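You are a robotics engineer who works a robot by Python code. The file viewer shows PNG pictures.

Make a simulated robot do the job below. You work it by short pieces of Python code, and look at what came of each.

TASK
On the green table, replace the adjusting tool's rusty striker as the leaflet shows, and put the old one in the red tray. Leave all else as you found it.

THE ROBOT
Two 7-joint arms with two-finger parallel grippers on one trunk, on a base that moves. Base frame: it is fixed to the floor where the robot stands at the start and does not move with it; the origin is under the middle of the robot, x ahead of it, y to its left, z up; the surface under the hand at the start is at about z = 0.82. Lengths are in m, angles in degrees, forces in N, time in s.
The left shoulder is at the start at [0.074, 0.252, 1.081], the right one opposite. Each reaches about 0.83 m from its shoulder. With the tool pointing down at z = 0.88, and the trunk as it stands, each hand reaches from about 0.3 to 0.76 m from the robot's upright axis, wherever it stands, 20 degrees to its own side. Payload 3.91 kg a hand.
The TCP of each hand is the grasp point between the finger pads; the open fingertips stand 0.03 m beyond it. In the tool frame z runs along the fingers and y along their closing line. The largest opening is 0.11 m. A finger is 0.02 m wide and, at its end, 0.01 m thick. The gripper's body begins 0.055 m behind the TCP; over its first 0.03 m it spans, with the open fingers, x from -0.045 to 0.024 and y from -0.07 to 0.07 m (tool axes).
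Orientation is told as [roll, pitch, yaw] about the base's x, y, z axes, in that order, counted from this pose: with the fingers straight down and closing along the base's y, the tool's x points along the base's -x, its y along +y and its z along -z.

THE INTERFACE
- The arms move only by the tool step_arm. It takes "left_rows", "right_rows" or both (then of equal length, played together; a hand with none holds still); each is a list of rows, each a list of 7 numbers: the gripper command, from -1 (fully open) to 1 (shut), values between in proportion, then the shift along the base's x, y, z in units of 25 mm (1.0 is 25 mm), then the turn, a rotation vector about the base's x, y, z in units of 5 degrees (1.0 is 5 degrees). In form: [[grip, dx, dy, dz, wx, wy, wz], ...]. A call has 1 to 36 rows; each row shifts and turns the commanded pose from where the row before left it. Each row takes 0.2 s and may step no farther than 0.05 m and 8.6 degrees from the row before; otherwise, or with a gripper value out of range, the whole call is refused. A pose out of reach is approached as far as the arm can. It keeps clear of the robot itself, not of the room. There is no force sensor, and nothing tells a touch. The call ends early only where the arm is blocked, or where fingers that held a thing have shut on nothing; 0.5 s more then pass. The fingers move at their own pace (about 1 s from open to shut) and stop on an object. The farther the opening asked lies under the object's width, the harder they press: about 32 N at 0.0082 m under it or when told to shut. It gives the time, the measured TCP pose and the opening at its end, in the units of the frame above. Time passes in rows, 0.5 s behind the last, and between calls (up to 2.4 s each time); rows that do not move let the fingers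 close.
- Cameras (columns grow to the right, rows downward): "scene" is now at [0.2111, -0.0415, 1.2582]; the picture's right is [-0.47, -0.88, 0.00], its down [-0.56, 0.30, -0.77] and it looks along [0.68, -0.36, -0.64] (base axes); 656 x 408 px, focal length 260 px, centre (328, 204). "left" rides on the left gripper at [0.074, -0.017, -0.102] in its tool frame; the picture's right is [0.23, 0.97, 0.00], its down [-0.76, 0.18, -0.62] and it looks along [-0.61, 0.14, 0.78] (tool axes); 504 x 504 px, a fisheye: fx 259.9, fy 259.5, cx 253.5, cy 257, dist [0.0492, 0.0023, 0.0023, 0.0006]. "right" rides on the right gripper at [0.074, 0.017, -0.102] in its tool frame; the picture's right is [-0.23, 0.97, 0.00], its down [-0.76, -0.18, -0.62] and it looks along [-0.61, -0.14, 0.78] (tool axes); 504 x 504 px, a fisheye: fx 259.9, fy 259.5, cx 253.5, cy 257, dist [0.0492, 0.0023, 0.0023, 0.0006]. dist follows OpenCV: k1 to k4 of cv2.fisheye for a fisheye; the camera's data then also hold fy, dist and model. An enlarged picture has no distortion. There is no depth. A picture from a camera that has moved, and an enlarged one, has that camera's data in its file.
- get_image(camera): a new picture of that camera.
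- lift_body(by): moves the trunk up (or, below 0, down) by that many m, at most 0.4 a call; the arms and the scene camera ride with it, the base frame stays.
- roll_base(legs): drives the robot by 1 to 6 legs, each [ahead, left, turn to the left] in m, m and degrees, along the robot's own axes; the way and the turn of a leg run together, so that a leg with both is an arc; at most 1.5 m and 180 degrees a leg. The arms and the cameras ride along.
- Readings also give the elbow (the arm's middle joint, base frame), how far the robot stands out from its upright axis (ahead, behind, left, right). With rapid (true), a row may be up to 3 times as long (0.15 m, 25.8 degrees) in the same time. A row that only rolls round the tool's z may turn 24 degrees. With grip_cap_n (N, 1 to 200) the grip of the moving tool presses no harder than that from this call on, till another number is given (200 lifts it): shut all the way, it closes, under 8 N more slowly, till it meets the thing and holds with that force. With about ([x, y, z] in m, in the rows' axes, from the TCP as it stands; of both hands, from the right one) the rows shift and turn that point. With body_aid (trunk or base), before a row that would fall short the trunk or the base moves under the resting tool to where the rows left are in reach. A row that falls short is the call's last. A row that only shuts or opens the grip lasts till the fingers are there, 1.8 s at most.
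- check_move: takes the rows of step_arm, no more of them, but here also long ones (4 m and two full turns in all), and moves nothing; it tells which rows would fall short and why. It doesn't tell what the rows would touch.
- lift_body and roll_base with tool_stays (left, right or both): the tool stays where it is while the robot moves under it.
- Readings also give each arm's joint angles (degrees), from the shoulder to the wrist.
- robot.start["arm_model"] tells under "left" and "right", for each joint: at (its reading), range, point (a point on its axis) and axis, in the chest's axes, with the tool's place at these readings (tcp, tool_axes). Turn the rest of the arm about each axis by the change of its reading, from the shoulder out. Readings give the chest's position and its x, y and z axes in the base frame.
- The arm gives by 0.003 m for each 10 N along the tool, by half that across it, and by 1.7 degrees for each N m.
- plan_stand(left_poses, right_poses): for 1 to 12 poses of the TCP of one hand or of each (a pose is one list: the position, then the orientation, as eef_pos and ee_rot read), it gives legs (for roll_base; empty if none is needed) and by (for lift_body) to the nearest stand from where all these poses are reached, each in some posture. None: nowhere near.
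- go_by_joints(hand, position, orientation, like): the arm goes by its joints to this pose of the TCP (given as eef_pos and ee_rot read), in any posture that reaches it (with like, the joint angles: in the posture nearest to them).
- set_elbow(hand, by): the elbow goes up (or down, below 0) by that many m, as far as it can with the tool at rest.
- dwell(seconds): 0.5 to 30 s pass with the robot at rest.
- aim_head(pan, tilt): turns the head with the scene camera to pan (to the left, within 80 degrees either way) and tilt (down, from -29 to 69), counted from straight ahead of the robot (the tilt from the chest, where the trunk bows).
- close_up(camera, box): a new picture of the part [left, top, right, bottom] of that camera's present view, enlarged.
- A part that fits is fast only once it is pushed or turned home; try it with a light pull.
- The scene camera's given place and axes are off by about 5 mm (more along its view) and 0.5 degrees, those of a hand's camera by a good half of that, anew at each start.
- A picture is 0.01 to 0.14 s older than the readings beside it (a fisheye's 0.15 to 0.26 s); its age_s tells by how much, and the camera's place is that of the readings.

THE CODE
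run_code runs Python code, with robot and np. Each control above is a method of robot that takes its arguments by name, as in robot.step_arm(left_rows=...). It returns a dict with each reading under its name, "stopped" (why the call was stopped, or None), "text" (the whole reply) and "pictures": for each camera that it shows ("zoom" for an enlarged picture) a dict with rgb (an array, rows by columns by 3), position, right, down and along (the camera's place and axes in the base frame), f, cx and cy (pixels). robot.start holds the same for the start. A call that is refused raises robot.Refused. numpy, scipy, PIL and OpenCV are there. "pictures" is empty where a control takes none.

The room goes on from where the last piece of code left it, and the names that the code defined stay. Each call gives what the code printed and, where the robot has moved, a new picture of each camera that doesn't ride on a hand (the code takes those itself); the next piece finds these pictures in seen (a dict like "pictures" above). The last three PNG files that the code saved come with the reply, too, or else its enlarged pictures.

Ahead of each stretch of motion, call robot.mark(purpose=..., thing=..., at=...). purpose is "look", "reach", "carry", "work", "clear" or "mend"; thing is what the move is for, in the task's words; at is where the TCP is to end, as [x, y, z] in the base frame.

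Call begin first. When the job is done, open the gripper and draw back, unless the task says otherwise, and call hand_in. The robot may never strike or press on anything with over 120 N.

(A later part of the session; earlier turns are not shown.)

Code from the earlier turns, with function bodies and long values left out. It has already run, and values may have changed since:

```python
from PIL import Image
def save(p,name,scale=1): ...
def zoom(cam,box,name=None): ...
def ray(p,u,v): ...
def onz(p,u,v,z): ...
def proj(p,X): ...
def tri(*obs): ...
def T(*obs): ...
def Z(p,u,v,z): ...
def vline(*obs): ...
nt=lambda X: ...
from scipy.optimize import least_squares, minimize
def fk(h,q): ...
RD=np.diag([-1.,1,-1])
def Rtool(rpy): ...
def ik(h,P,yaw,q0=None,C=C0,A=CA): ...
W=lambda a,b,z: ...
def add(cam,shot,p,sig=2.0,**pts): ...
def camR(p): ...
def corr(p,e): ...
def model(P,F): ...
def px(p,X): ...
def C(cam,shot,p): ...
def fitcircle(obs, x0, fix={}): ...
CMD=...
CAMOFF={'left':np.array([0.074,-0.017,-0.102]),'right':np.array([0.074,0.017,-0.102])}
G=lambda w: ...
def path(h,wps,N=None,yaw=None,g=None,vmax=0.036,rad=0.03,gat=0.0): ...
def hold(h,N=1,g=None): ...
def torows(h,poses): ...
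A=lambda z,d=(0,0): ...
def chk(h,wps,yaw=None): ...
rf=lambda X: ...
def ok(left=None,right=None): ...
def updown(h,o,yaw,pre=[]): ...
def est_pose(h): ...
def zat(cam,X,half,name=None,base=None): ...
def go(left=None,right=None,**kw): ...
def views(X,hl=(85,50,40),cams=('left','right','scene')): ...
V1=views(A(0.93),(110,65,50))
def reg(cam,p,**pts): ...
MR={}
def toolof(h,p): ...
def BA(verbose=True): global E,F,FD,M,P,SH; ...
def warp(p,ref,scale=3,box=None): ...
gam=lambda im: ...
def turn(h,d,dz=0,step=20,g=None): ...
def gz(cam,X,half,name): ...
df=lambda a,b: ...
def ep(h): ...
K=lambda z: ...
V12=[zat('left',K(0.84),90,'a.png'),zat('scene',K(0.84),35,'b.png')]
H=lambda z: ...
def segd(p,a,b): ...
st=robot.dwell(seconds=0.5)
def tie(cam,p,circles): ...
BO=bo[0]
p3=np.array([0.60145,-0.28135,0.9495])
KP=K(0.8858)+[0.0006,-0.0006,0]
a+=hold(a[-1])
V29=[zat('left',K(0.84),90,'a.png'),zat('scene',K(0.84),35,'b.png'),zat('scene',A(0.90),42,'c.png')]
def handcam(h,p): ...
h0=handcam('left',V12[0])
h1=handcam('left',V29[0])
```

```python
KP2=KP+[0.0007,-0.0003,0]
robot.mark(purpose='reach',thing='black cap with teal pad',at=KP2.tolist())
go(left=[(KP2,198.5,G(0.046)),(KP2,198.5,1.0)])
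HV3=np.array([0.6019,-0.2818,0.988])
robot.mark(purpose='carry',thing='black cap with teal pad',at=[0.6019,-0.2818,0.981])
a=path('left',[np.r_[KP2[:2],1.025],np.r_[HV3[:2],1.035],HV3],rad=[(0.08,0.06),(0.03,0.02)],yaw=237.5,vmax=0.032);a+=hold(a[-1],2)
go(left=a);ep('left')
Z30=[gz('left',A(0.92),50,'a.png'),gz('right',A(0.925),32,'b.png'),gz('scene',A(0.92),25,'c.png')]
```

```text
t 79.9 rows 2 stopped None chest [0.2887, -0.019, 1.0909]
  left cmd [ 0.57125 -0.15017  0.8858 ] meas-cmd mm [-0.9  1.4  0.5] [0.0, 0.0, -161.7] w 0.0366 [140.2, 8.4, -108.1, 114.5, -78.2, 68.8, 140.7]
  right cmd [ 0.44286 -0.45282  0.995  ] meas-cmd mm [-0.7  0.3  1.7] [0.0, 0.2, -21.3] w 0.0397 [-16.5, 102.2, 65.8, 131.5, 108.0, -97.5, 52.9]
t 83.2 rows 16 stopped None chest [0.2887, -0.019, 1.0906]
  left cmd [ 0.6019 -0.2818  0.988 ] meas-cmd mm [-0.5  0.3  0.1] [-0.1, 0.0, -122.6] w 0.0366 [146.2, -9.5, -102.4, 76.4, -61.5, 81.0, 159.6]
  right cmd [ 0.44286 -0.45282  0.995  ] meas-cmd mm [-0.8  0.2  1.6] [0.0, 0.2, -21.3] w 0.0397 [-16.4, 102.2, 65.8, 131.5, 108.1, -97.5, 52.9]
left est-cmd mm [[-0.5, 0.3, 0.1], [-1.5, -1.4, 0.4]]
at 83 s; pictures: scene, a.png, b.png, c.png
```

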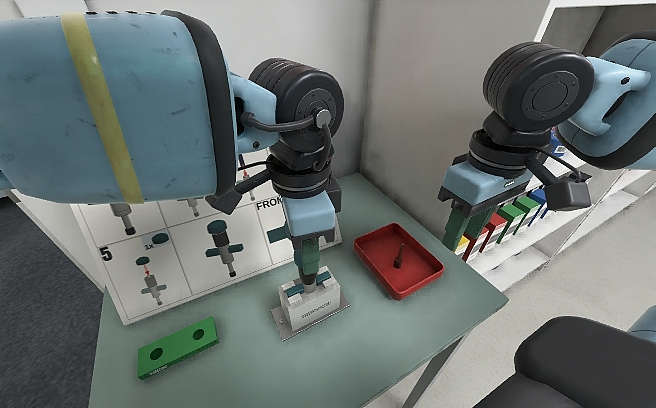

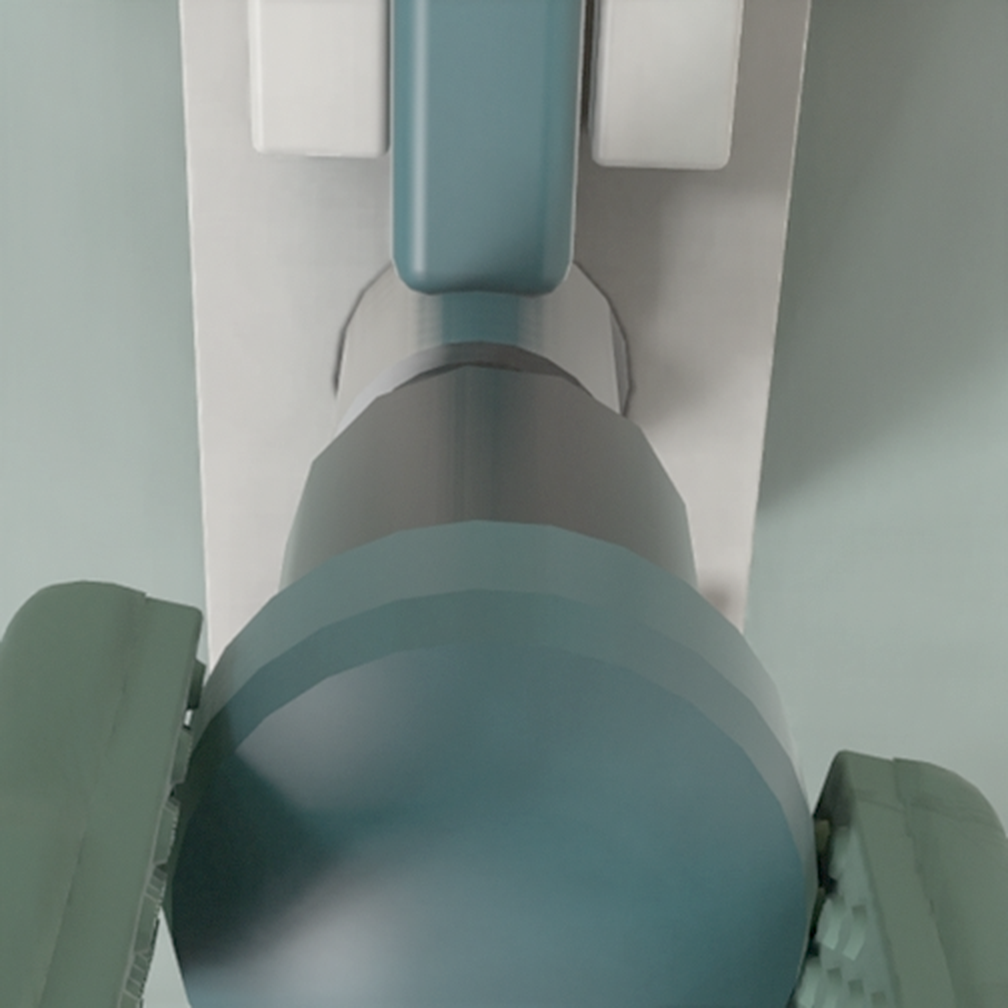

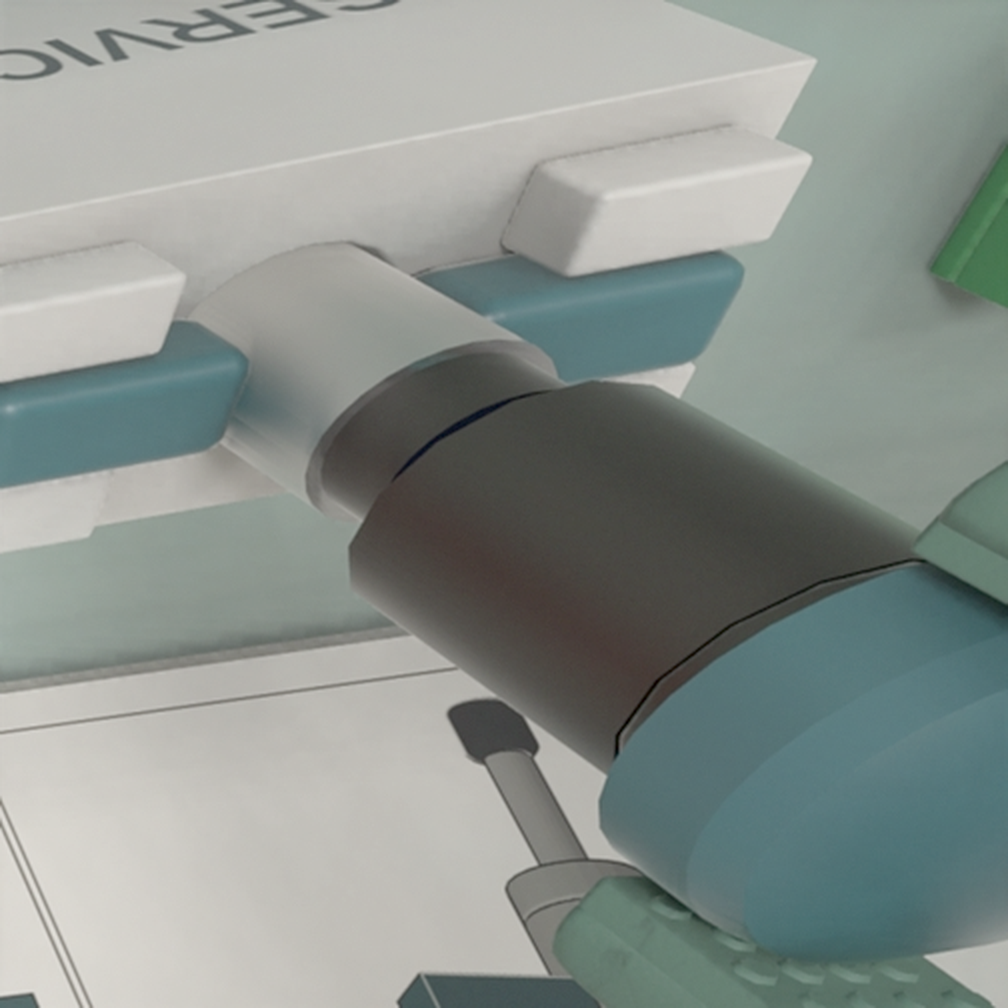

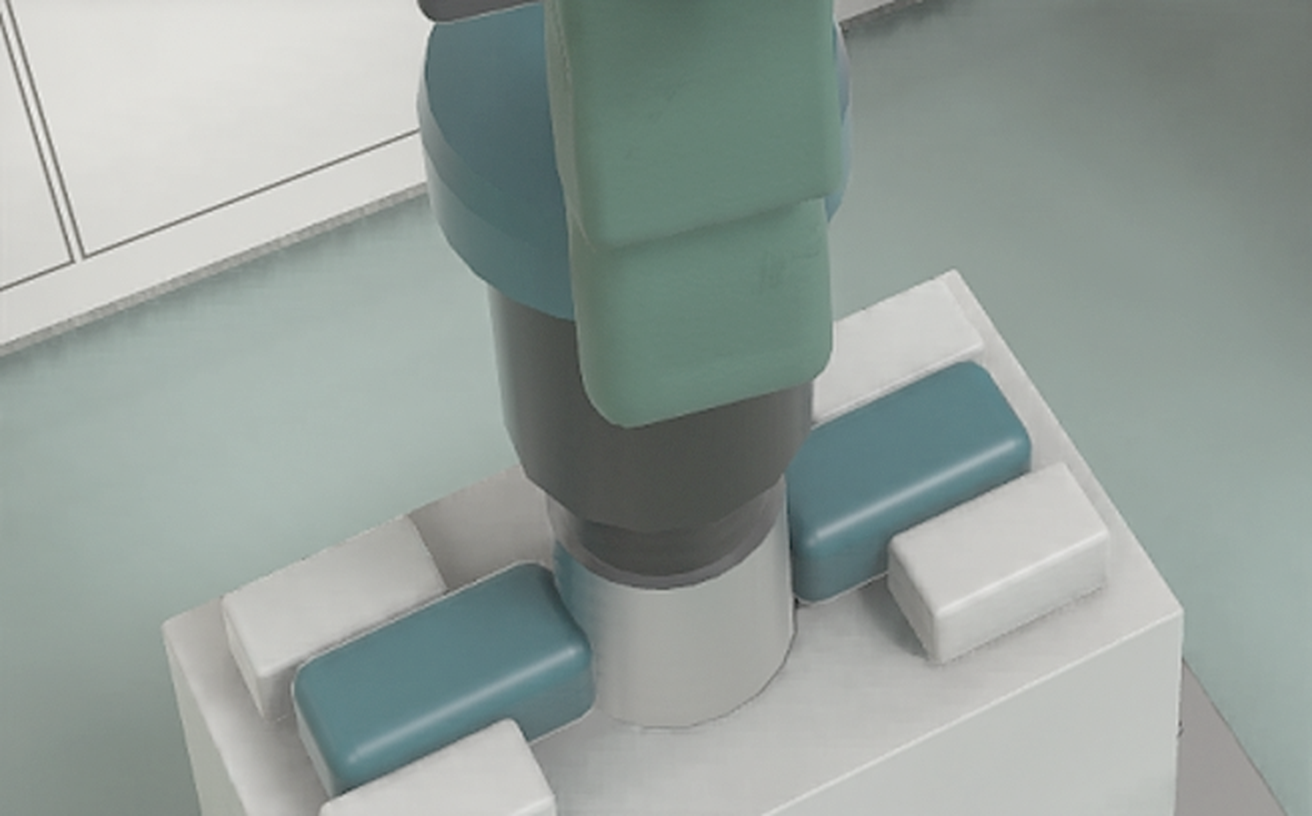

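```python
SHO=np.array([0.60089,-0.28106,0.90951,0.01149])
l=tie('left',Z30[0],[(SHO,[(480,341),(425,350),(375,380),(340,425),(535,353),(580,384)])])
r=tie('right',Z30[1],[(SHO,[(497,339),(440,351),(370,388),(318,442),(305,485),(315,508),(545,352),(555,370)])])
s=tie('scene',Z30[2],[(SHO,[(668,590),(615,580),(570,550),(547,500),(725,576),(770,535),(786,490)])])
cb=fitcircle([(l,[(313,461),(376,396),(466,364),(561,375),(637,426),(686,503)]),(r,[(648,386),(593,379),(520,398),(442,439),(379,493),(348,545),(351,588)]),(s,[(525,468),(574,510),(642,530),(713,521),(773,486),(808,436)])],[.601,-.281,.922,.015]);print(cb,(cb[0]-BO)*1000)
```

```text
tie left [ 0.93 -0.9  -0.42  0.87  0.78  0.23] 0.5
tie right [-0.97  0.03  0.35  0.17 -1.05  0.14] 0.65
tie scene [-0.19 -0.24  0.    0.38 -0.19 -0.07] 1.15
(array([ 0.60181, -0.28207,  0.92143,  0.01466]), 0.13) [ 0.8959  -1.1252   4.16574  6.61666]
at 83 s; pictures: none, as the robot has not moved
```

```python
p4=np.array([0.6011,-0.2808,0.9803])
robot.mark(purpose='carry',thing='black cap with teal pad',at=p4.tolist())
a=[(np.r_[p4[:2],0.9865],237.5,1.0)];a+=path(a[-1],[p4],N=3);a+=hold(a[-1])
go(left=a);ep('left')
Z31=[gz('left',A(0.92),50,'a.png'),gz('right',A(0.925),32,'b.png'),gz('scene',A(0.92),25,'c.png')]
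```

```text
t 84.3 rows 5 stopped None chest [0.2885, -0.0189, 1.0907]
  left cmd [ 0.6011 -0.2808  0.9803] meas-cmd mm [-1.8  0.5  1.9] [0.0, 0.1, -122.6] w 0.0366 [145.9, -9.3, -102.8, 77.3, -62.0, 80.3, 160.1]
  right cmd [ 0.44286 -0.45282  0.995  ] meas-cmd mm [-1.   0.3  1.8] [0.0, 0.2, -21.3] w 0.0397 [-16.4, 102.2, 65.8, 131.5, 108.0, -97.5, 52.9]
left est-cmd mm [[-1.8, 0.5, 1.9], [-0.6, 0.2, 1.5]]
at 84 s; pictures: scene, a.png, b.png, c.png
```

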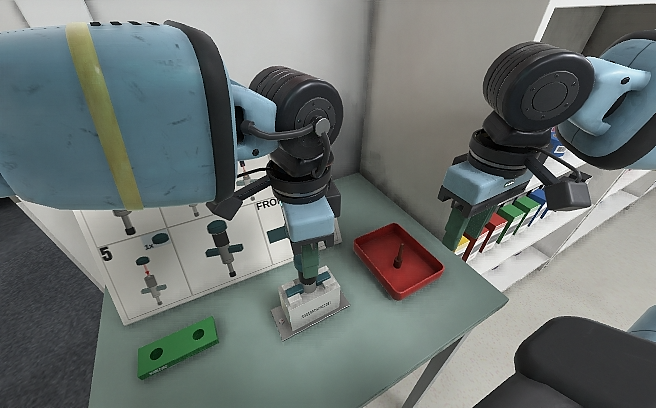

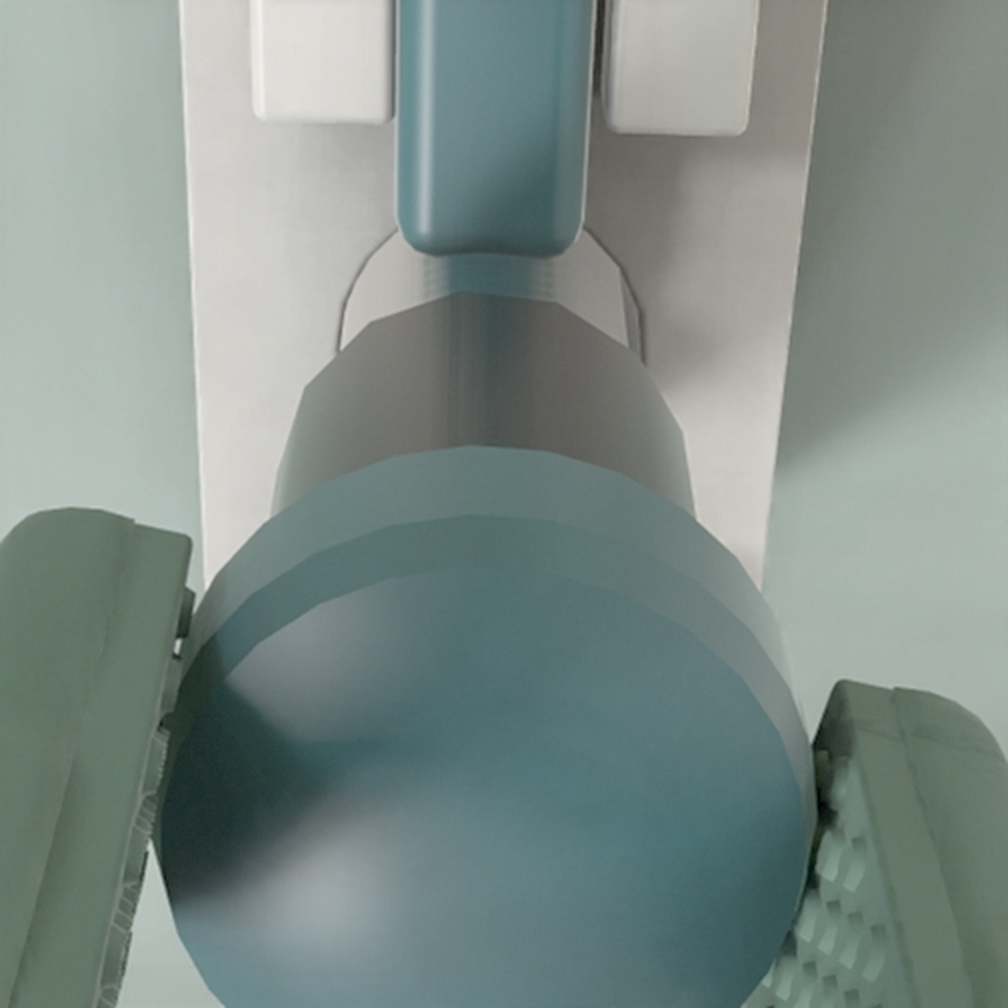

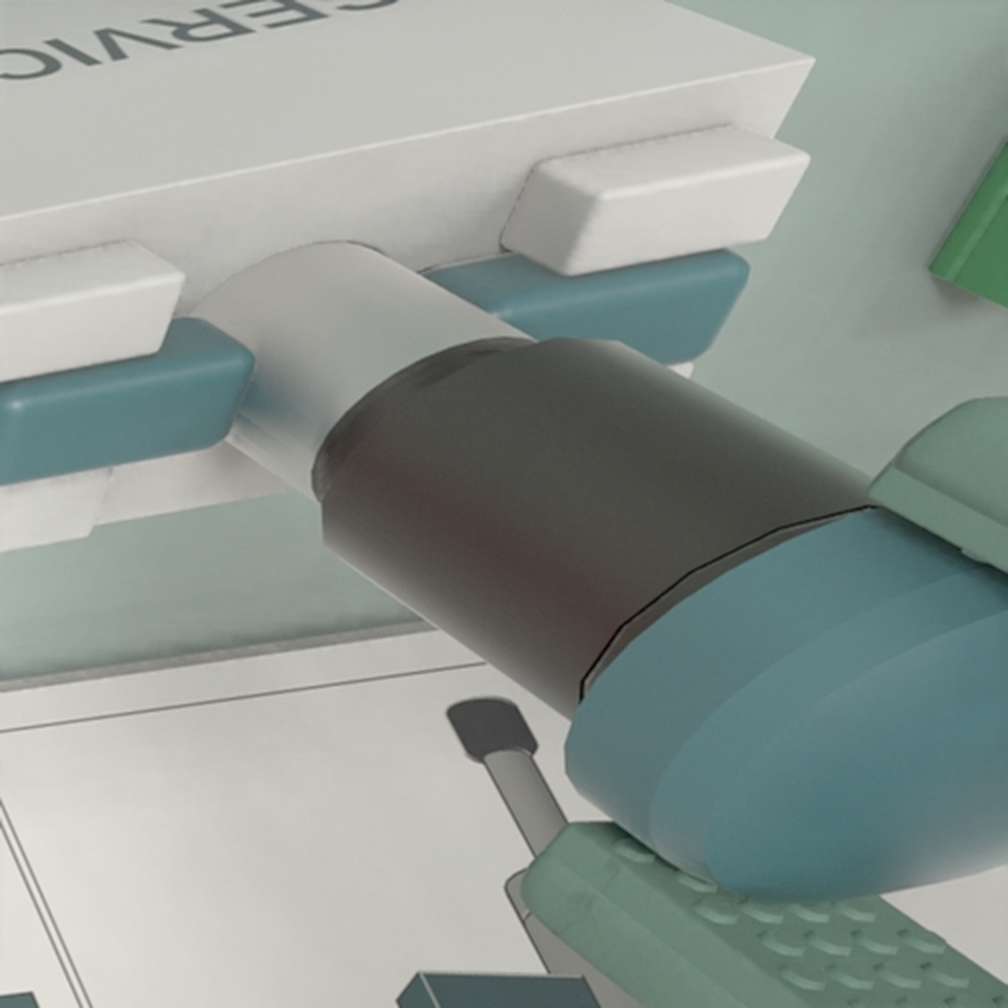

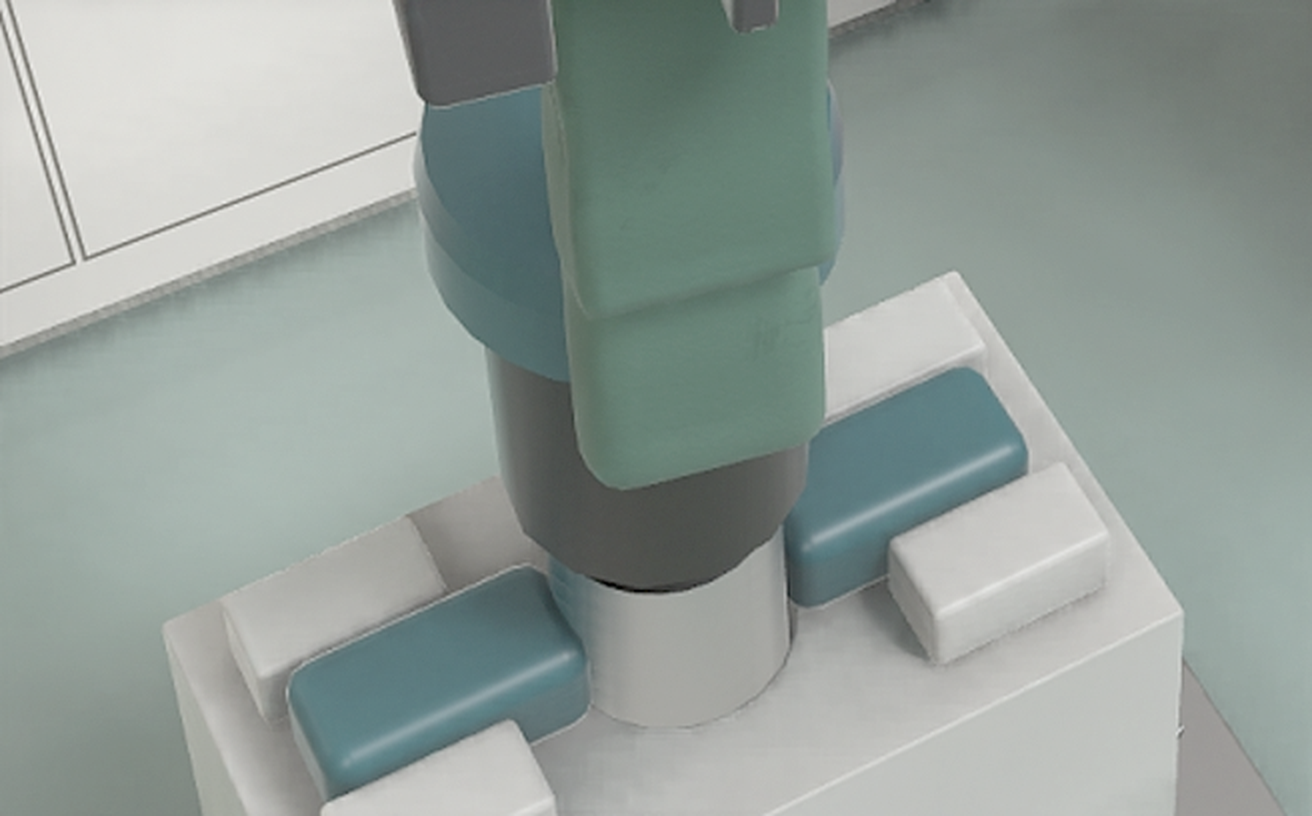

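```python
def screw(h,d,end,step=23.5):
    c=CMD[h] if isinstance(h,str) else dict(p=h[0],yaw=h[1],g=h[2])
    N=int(np.ceil(abs(d)/step))+1;w=np.r_[0.5,np.ones(N-2),0.5];s=np.cumsum(w)/w.sum()
    return [(c['p']+(np.array(end)-c['p'])*k,c['yaw']+d*k,c['g']) for k in s]
e1=np.array([0.6017,-0.2814,0.9787])
robot.mark(purpose='work',thing='black cap of the adjusting tool',at=e1.tolist())
a=screw('left',-325,e1);a+=hold(a[-1])
go(left=a);ep('left')
Z32=[gz('left',A(0.92),50,'a.png'),gz('right',A(0.925),32,'b.png'),gz('scene',A(0.92),25,'c.png')]
```

```text
t 87.7 rows 16 stopped None chest [0.2886, -0.019, 1.0905]
  left cmd [ 0.6017 -0.2814  0.9787] meas-cmd mm [-0.5  1.5  2. ] [0.0, 0.0, -87.6] w 0.0366 [128.3, -8.4, -82.3, 77.5, -84.5, 97.9, -159.3]
  right cmd [ 0.44286 -0.45282  0.995  ] meas-cmd mm [-0.9  0.3  1.8] [0.0, 0.2, -21.3] w 0.0397 [-16.4, 102.2, 65.8, 131.5, 108.1, -97.5, 52.9]
left est-cmd mm [[-0.5, 1.5, 2.0], [-1.4, 0.1, 1.9]]
at 88 s; pictures: scene, a.png, b.png, c.png
```

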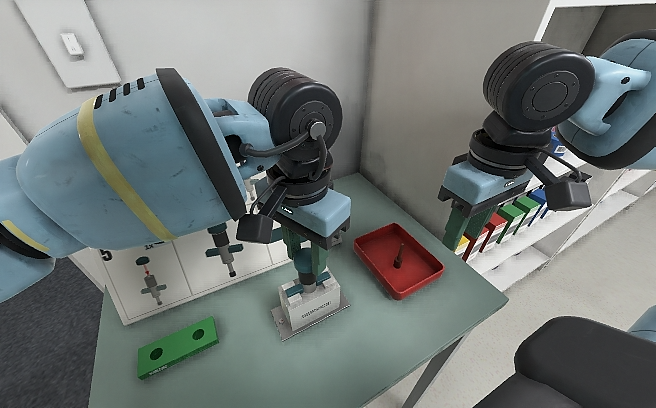

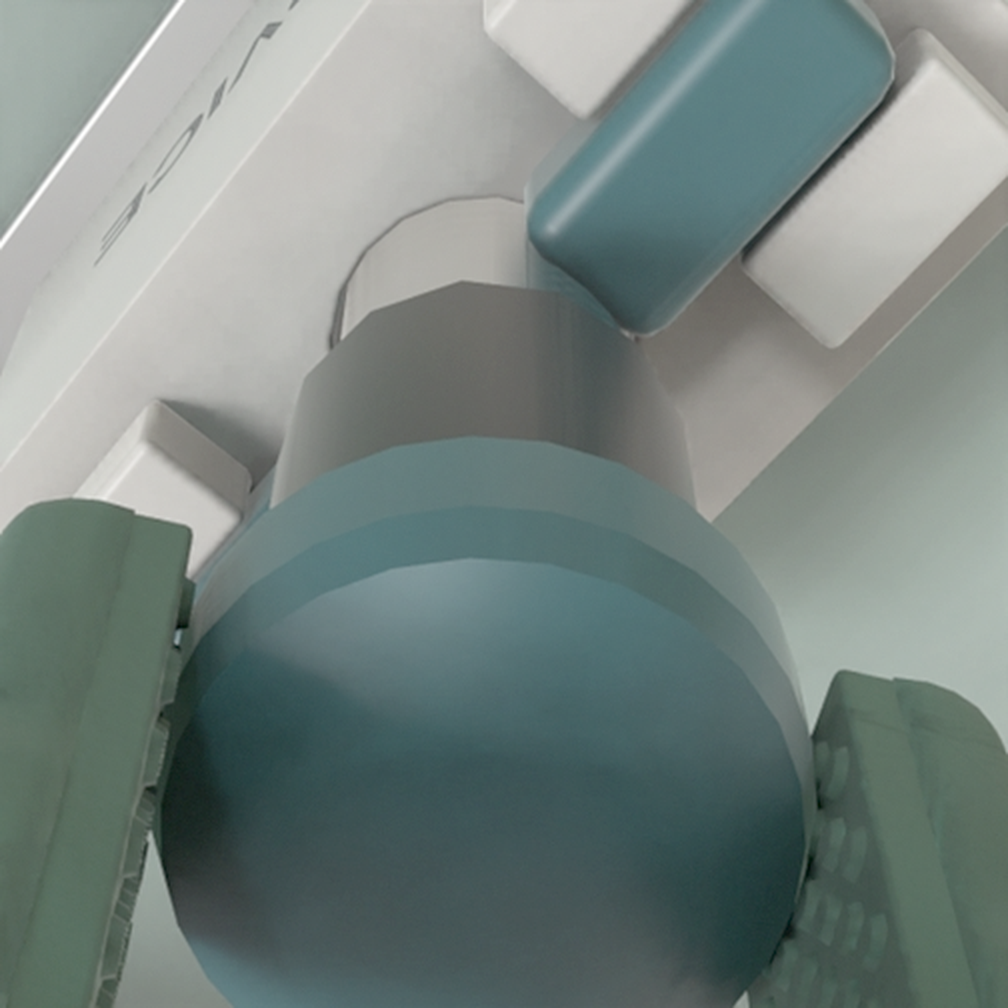

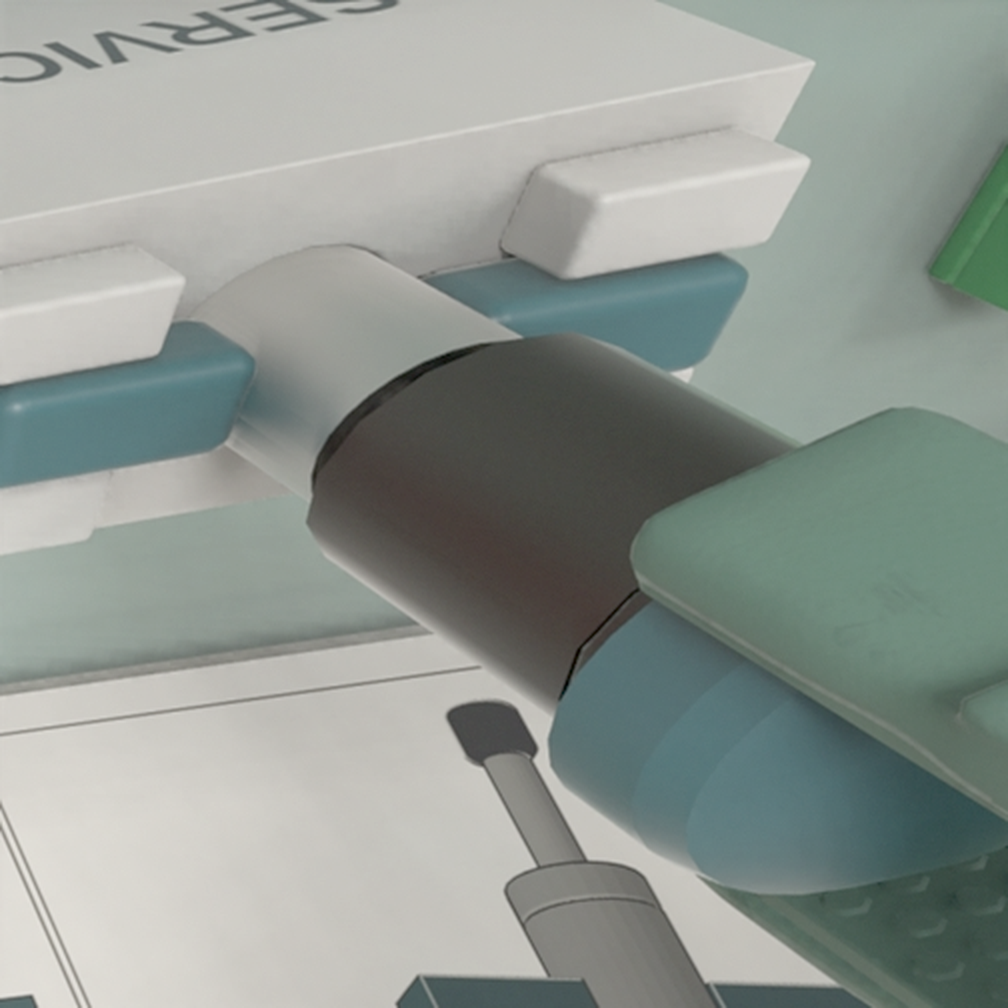

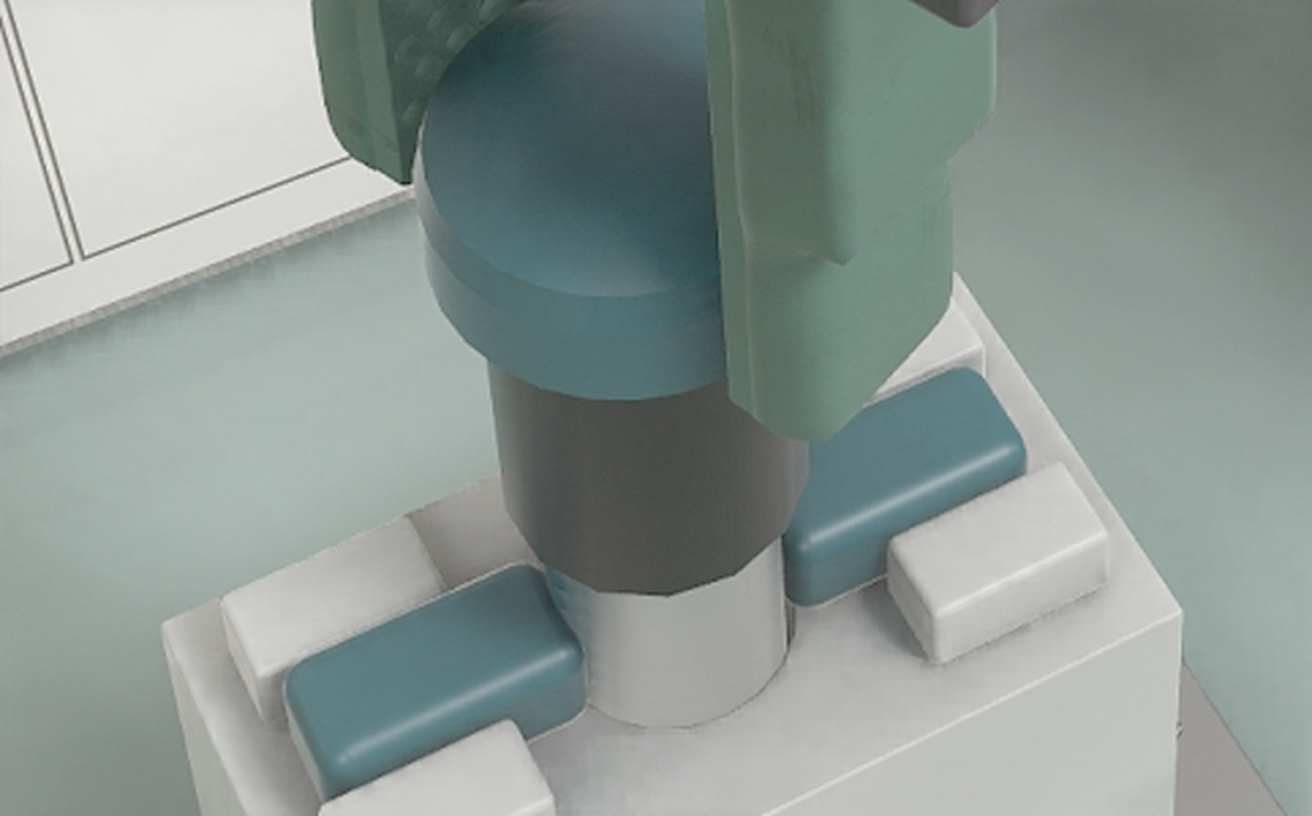

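```python
def stroke(d=325,back=325,dz=-0.002):
    a=hold('left',1,G(0.05));a+=screw(a[-1],back,np.r_[0.6015,-0.2812,CMD['left']['p'][2]]);go(left=a)
    a=hold('left',1,1.0);a+=screw(a[-1],-d,np.r_[0.6019,-0.2816,CMD['left']['p'][2]+dz]);a+=hold(a[-1]);go(left=a);ep('left')
robot.mark(purpose='work',thing='black cap of the adjusting tool',at=[0.6019,-0.2816,0.9767])
stroke()
Z33=[zat('left',A(0.92),50),gz('right',A(0.925),32,'a.png'),zat('scene',A(0.92),25)]
assert abs(st['left_eef_pos'][2]-CMD['left']['p'][2])<0.0018 and abs(st['left_ee_rot'][2]+87.5)<0.5
robot.mark(purpose='work',thing='black cap of the adjusting tool',at=[0.6019,-0.2816,0.9747])
stroke()
Z34=[gz('left',A(0.92),50,'c.png'),gz('right',A(0.925),32,'b.png'),zat('scene',A(0.92),25)]
```

```text
t 91.6 rows 16 stopped None chest [0.2887, -0.019, 1.0904]
  left cmd [ 0.6015 -0.2812  0.9787] meas-cmd mm [-2.4  1.1  0.2] [0.0, -0.1, -122.4] w 0.0498 [145.1, -9.0, -102.3, 77.8, -63.0, 80.3, 161.0]
  right cmd [ 0.44286 -0.45282  0.995  ] meas-cmd mm [-0.8  0.2  1.7] [0.0, 0.2, -21.3] w 0.0397 [-16.4, 102.2, 65.8, 131.5, 108.1, -97.5, 52.9]
t 95.4 rows 17 stopped None chest [0.2887, -0.0189, 1.0911]
  left cmd [ 0.6019 -0.2816  0.9767] meas-cmd mm [-1.1  1.1 -1. ] [-0.2, -0.1, -87.5] w 0.0366 [128.4, -8.2, -83.2, 77.7, -84.0, 97.0, -159.3]
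  right cmd [ 0.44286 -0.45282  0.995  ] meas-cmd mm [-0.7  0.3  1.6] [0.0, 0.2, -21.3] w 0.0397 [-16.5, 102.2, 65.8, 131.5, 108.0, -97.4, 52.9]
left est-cmd mm [[-1.1, 1.1, -1.0], [-0.6, 0.1, -0.9]]
t 99.3 rows 16 stopped None chest [0.2887, -0.019, 1.0908]
  left cmd [ 0.6015 -0.2812  0.9767] meas-cmd mm [-1.3  1.6  0.8] [-0.3, 0.3, -122.2] w 0.0507 [144.3, -9.1, -101.7, 77.5, -63.8, 81.2, 161.3]
  right cmd [ 0.44286 -0.45282  0.995  ] meas-cmd mm [-0.7  0.2  1.7] [0.0, 0.2, -21.3] w 0.0397 [-16.5, 102.2, 65.8, 131.5, 108.0, -97.5, 52.9]
t 103.2 rows 17 stopped None chest [0.2888, -0.019, 1.0907]
  left cmd [ 0.6019 -0.2816  0.9747] meas-cmd mm [-1.7  1.6  0.8] [-0.1, -0.3, -87.6] w 0.0365 [128.0, -8.3, -82.9, 77.9, -84.6, 97.2, -159.2]
  right cmd [ 0.44286 -0.45282  0.995  ] meas-cmd mm [-0.7  0.2  1.5] [0.0, 0.2, -21.3] w 0.0397 [-16.4, 102.2, 65.8, 131.5, 108.0, -97.5, 52.9]
left est-cmd mm [[-1.7, 1.6, 0.8], [-1.3, 0.9, 1.0]]
at 103 s; pictures: scene, a.png, c.png, b.png
```

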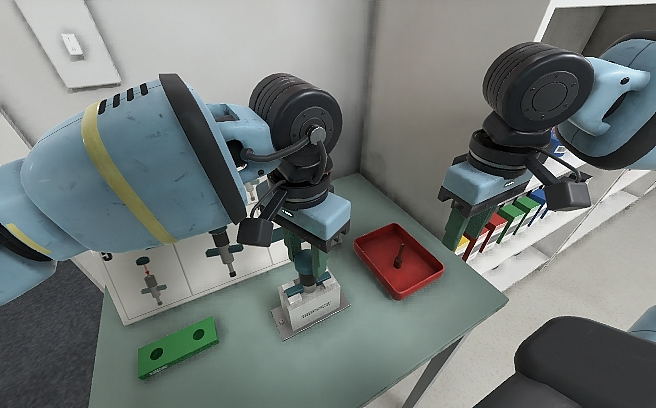

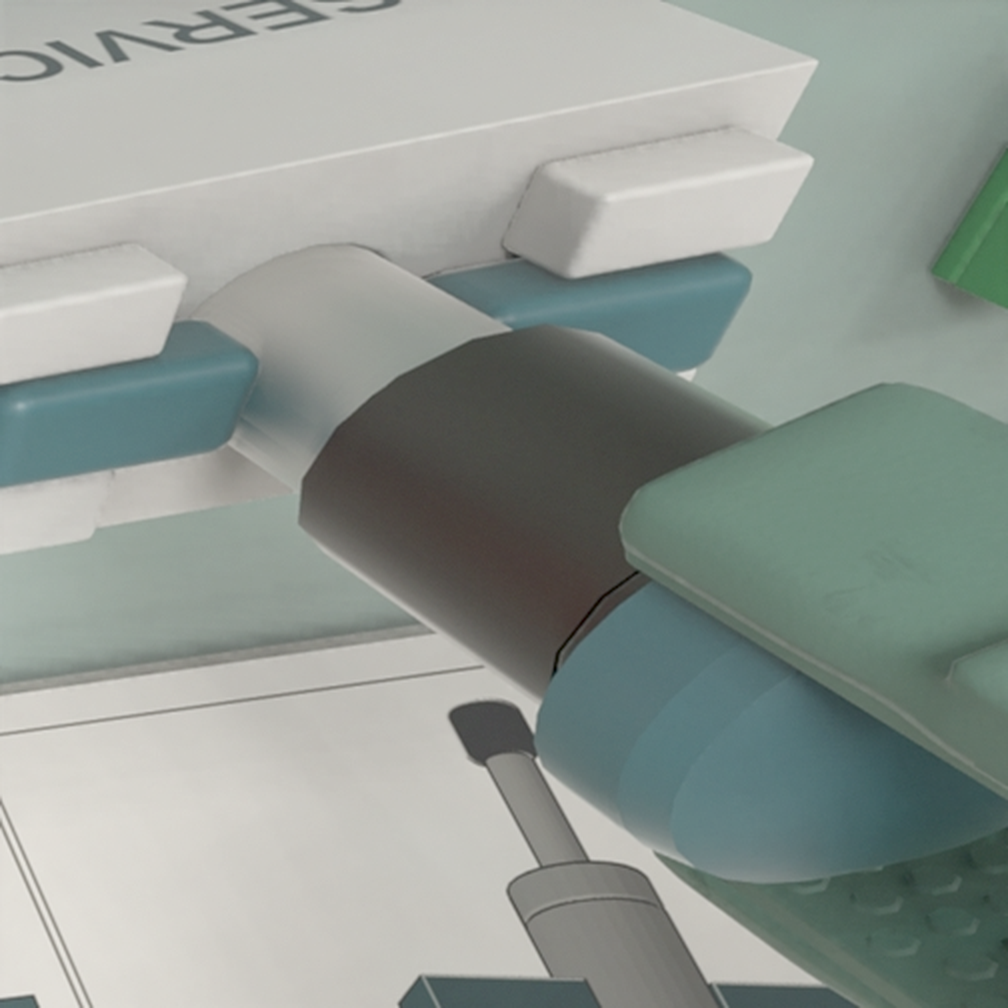

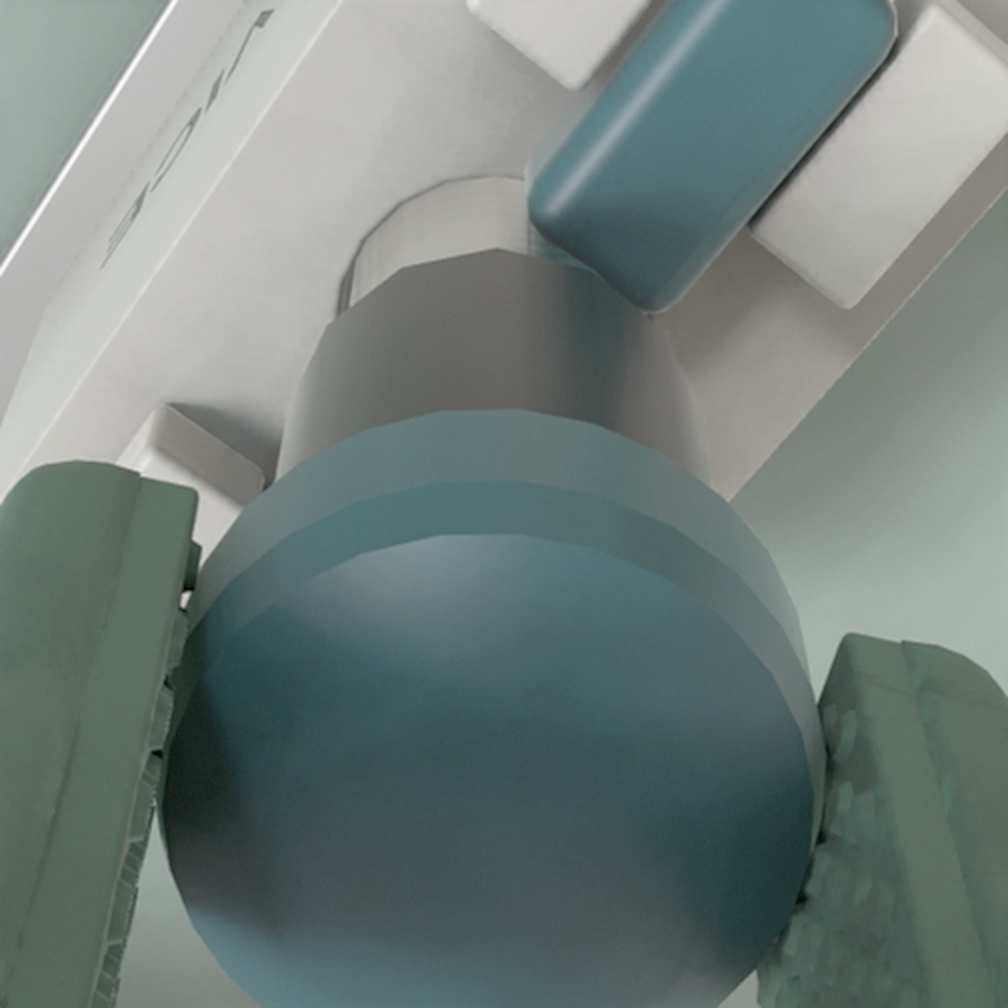

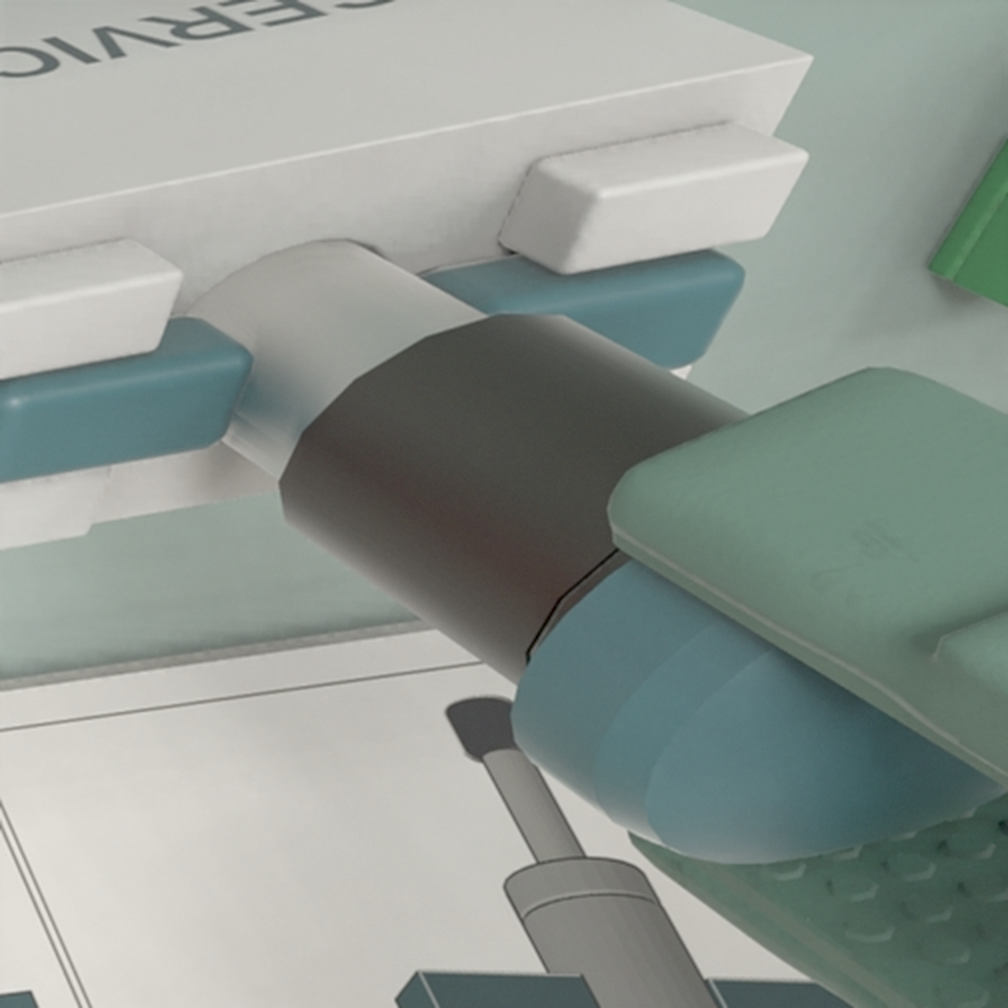

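```python
def verts(obs,x0=(.601,-.281,.91)):
    c,e=fitcircle(obs,[*x0,.0147],{3:0.0147})
    an=[[np.degrees(np.arctan2(*(onz(p,u/2,v/2,c[2])-c[:3])[1::-1])) for u,v in pts] for p,pts in obs]
    al=np.radians(np.concatenate(an))*14;ph=np.degrees(np.angle(np.mean(np.exp(1j*al))))/14
    print('cap',c,e,'phase',round(ph,1),[np.round(np.array(a)%(360/14),1).tolist() for a in an]);return c,ph
verts([(C('left',3,V1[0]),[(470,411),(500,398),(539,398),(577,417)]),(C('right',2,V1[1]),[(522,421),(490,434),(459,458),(435,488),(427,510)]),(C('scene',2,V1[2]),[(625,552),(662,556),(700,546),(725,527)])])
eR=np.array([-1,-0.1,0.36,0.1,-1,0.1])/1000;eS=np.array([-0.17,-0.15,0,0.3,-0.1,-0.1])/1000
Image.fromarray(gam(Z34[2]['rgb'])).resize((1312,816),Image.LANCZOS).save('a.png')
V34=[zat('left',A(0.90),110,'b.png'),zat('right',A(0.905),62,'c.png'),zat('scene',A(0.905),45)]
```

```text
cap [ 0.60058 -0.27995  0.91104  0.0147 ] 0.23 phase 6.3 [[1.5, 6.4, 7.4, 5.2], [9.5, 6.4, 6.4, 9.7, 5.5], [3.8, 5.3, 8.3, 6.2]]
at 103 s; pictures: a.png, b.png, c.png
```

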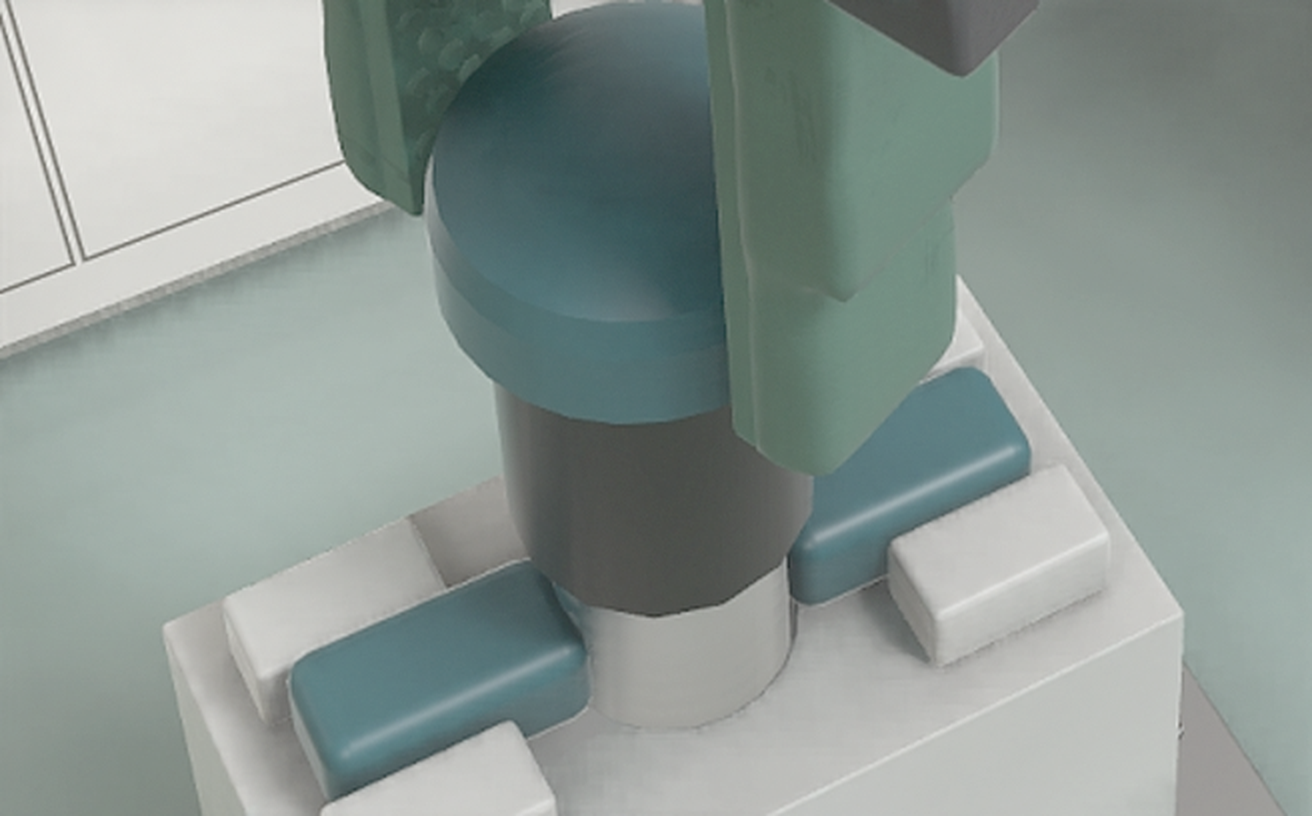

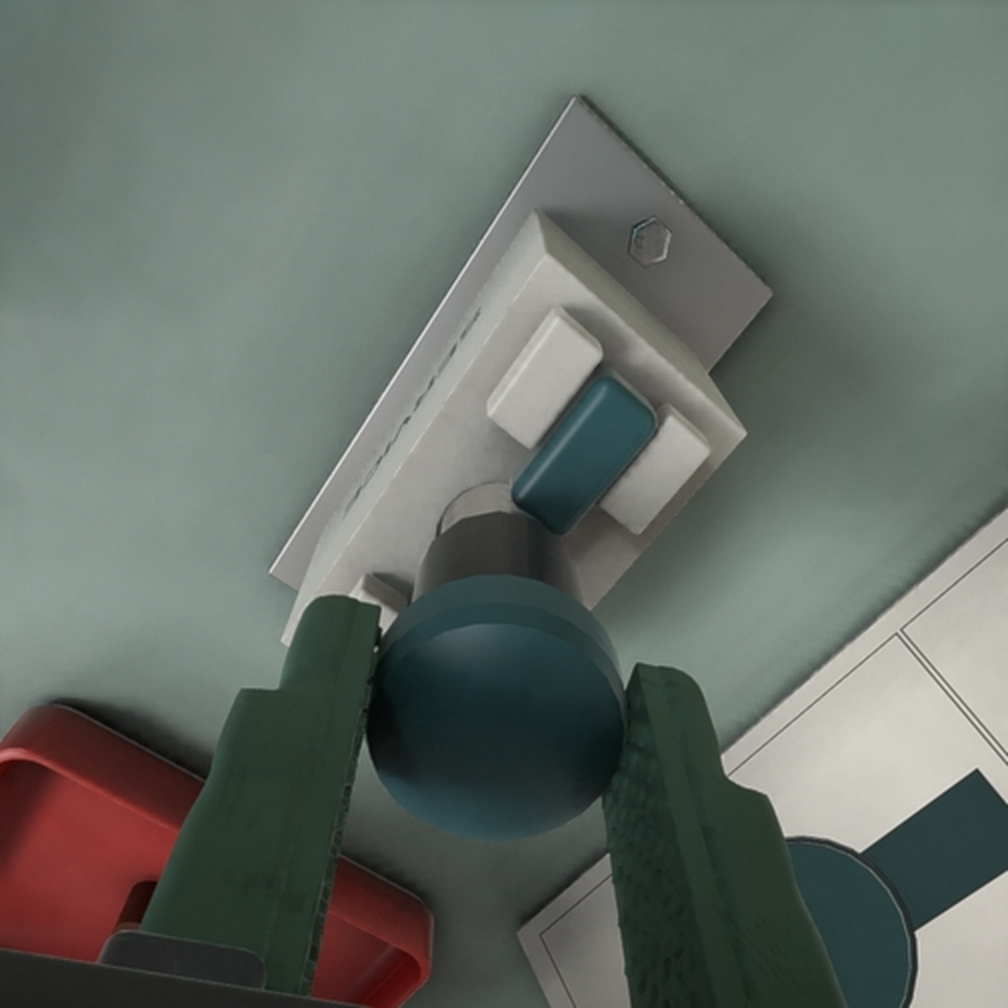

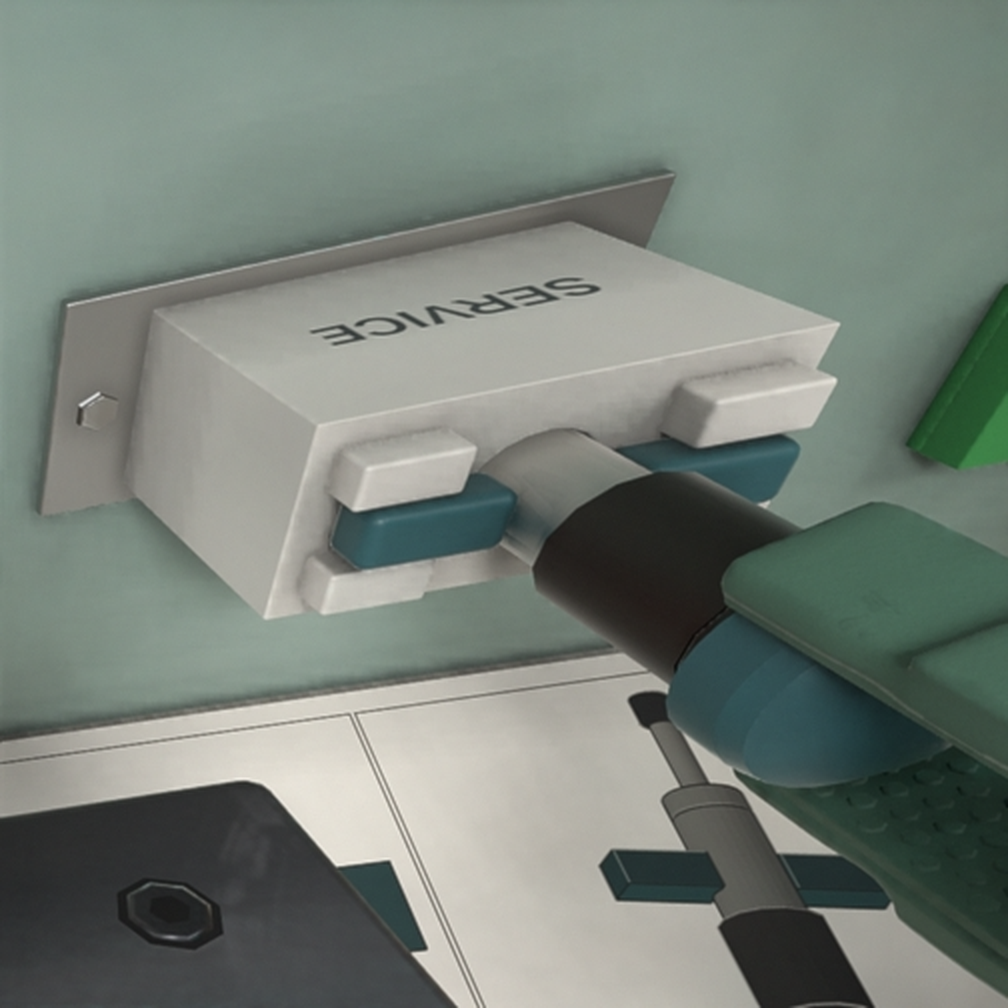

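```python
def poly(obs,R=None,N=14):
    best=None
    for ph0 in np.arange(0,360/N,5):
        def res(x):
            an=np.radians(x[3]*1000+np.arange(N)*360/N);Vv=x[:3]+(R or x[4])*np.c_[np.cos(an),np.sin(an),0*an];r=[]
            for p,pts in obs:
                U=np.array([px(p,v) for v in Vv]);sc=np.linalg.norm(x[:3]-p['position'])/(2*p['f'])*1000
                for uv in pts: d=U-uv;r+=list(d[np.argmin(np.hypot(*d.T))]*sc)
            return np.r_[r,(x[4]-.0147)*10]
        s=least_squares(res,[.601,-.281,.910,ph0/1000,.0147],x_scale=.001)
        if best is None or s.cost<best.cost: best=s
    x=best.x;print('poly',x[:3],'phase',round(x[3]*1000%(360/N),1),'R',round(R or x[4],5),'rms',np.sqrt(np.mean(best.fun**2)).round(2));return x
o0=[(C('left',3,V1[0]),[(470,411),(500,398),(539,398),(577,417)]),(C('right',2,V1[1]),[(522,421),(490,434),(459,458),(435,488),(427,510)]),(C('scene',2,V1[2]),[(625,552),(662,556),(700,546),(725,527)])]
poly(o0);poly(o0,0.0148)
def regE(cam,p,**pts):
    def res(e):
        q=corr(p,E[cam]+e);return np.r_[np.ravel([(px(q,M[k])-uv)/1.2 for k,uv in pts.items()]),e/np.r_[[.0006]*3,[.0015]*3]]
    return E[cam]+least_squares(res,np.zeros(6),x_scale=.001).x
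el=regE('left',V34[0],pFL=(576,95),pBL=(772,293),pFR=(269,573),bFL=(536,208),tFL=(546,251),tBL=(747,432),tFR=(281,642),lBR=(517,931),iBR=(540,936))
er=regE('right',V34[1],pFR=(66,302),pFL=(675,173),pBR=(40,514),bFL=(571,221),tFR=(316,425),tFL=(840,323),tBR=(265,620))
o1_=[(corr(Z34[0],el),[(331,321),(403,268),(497,247),(590,266)]),(corr(Z34[1],er),[(562,315),(497,313),(424,337),(354,382),(302,432),(279,481),(285,517)]),(corr(Z34[2],E['scene']+eS),[(587,602),(654,618),(724,604),(781,566),(811,515)])]
poly(o1_);poly(o1_,0.0148)
```

```text
poly [ 0.60075 -0.28004  0.91078] phase 6.2 R 0.01467 rms 0.46
poly [ 0.60081 -0.28003  0.91086] phase 6.2 R 0.0148 rms 0.47
poly [ 0.60094 -0.28028  0.90995] phase 2.9 R 0.0146 rms 0.24
poly [ 0.601   -0.2803   0.91005] phase 2.9 R 0.0148 rms 0.28
at 103 s; pictures: none, as the robot has not moved
```

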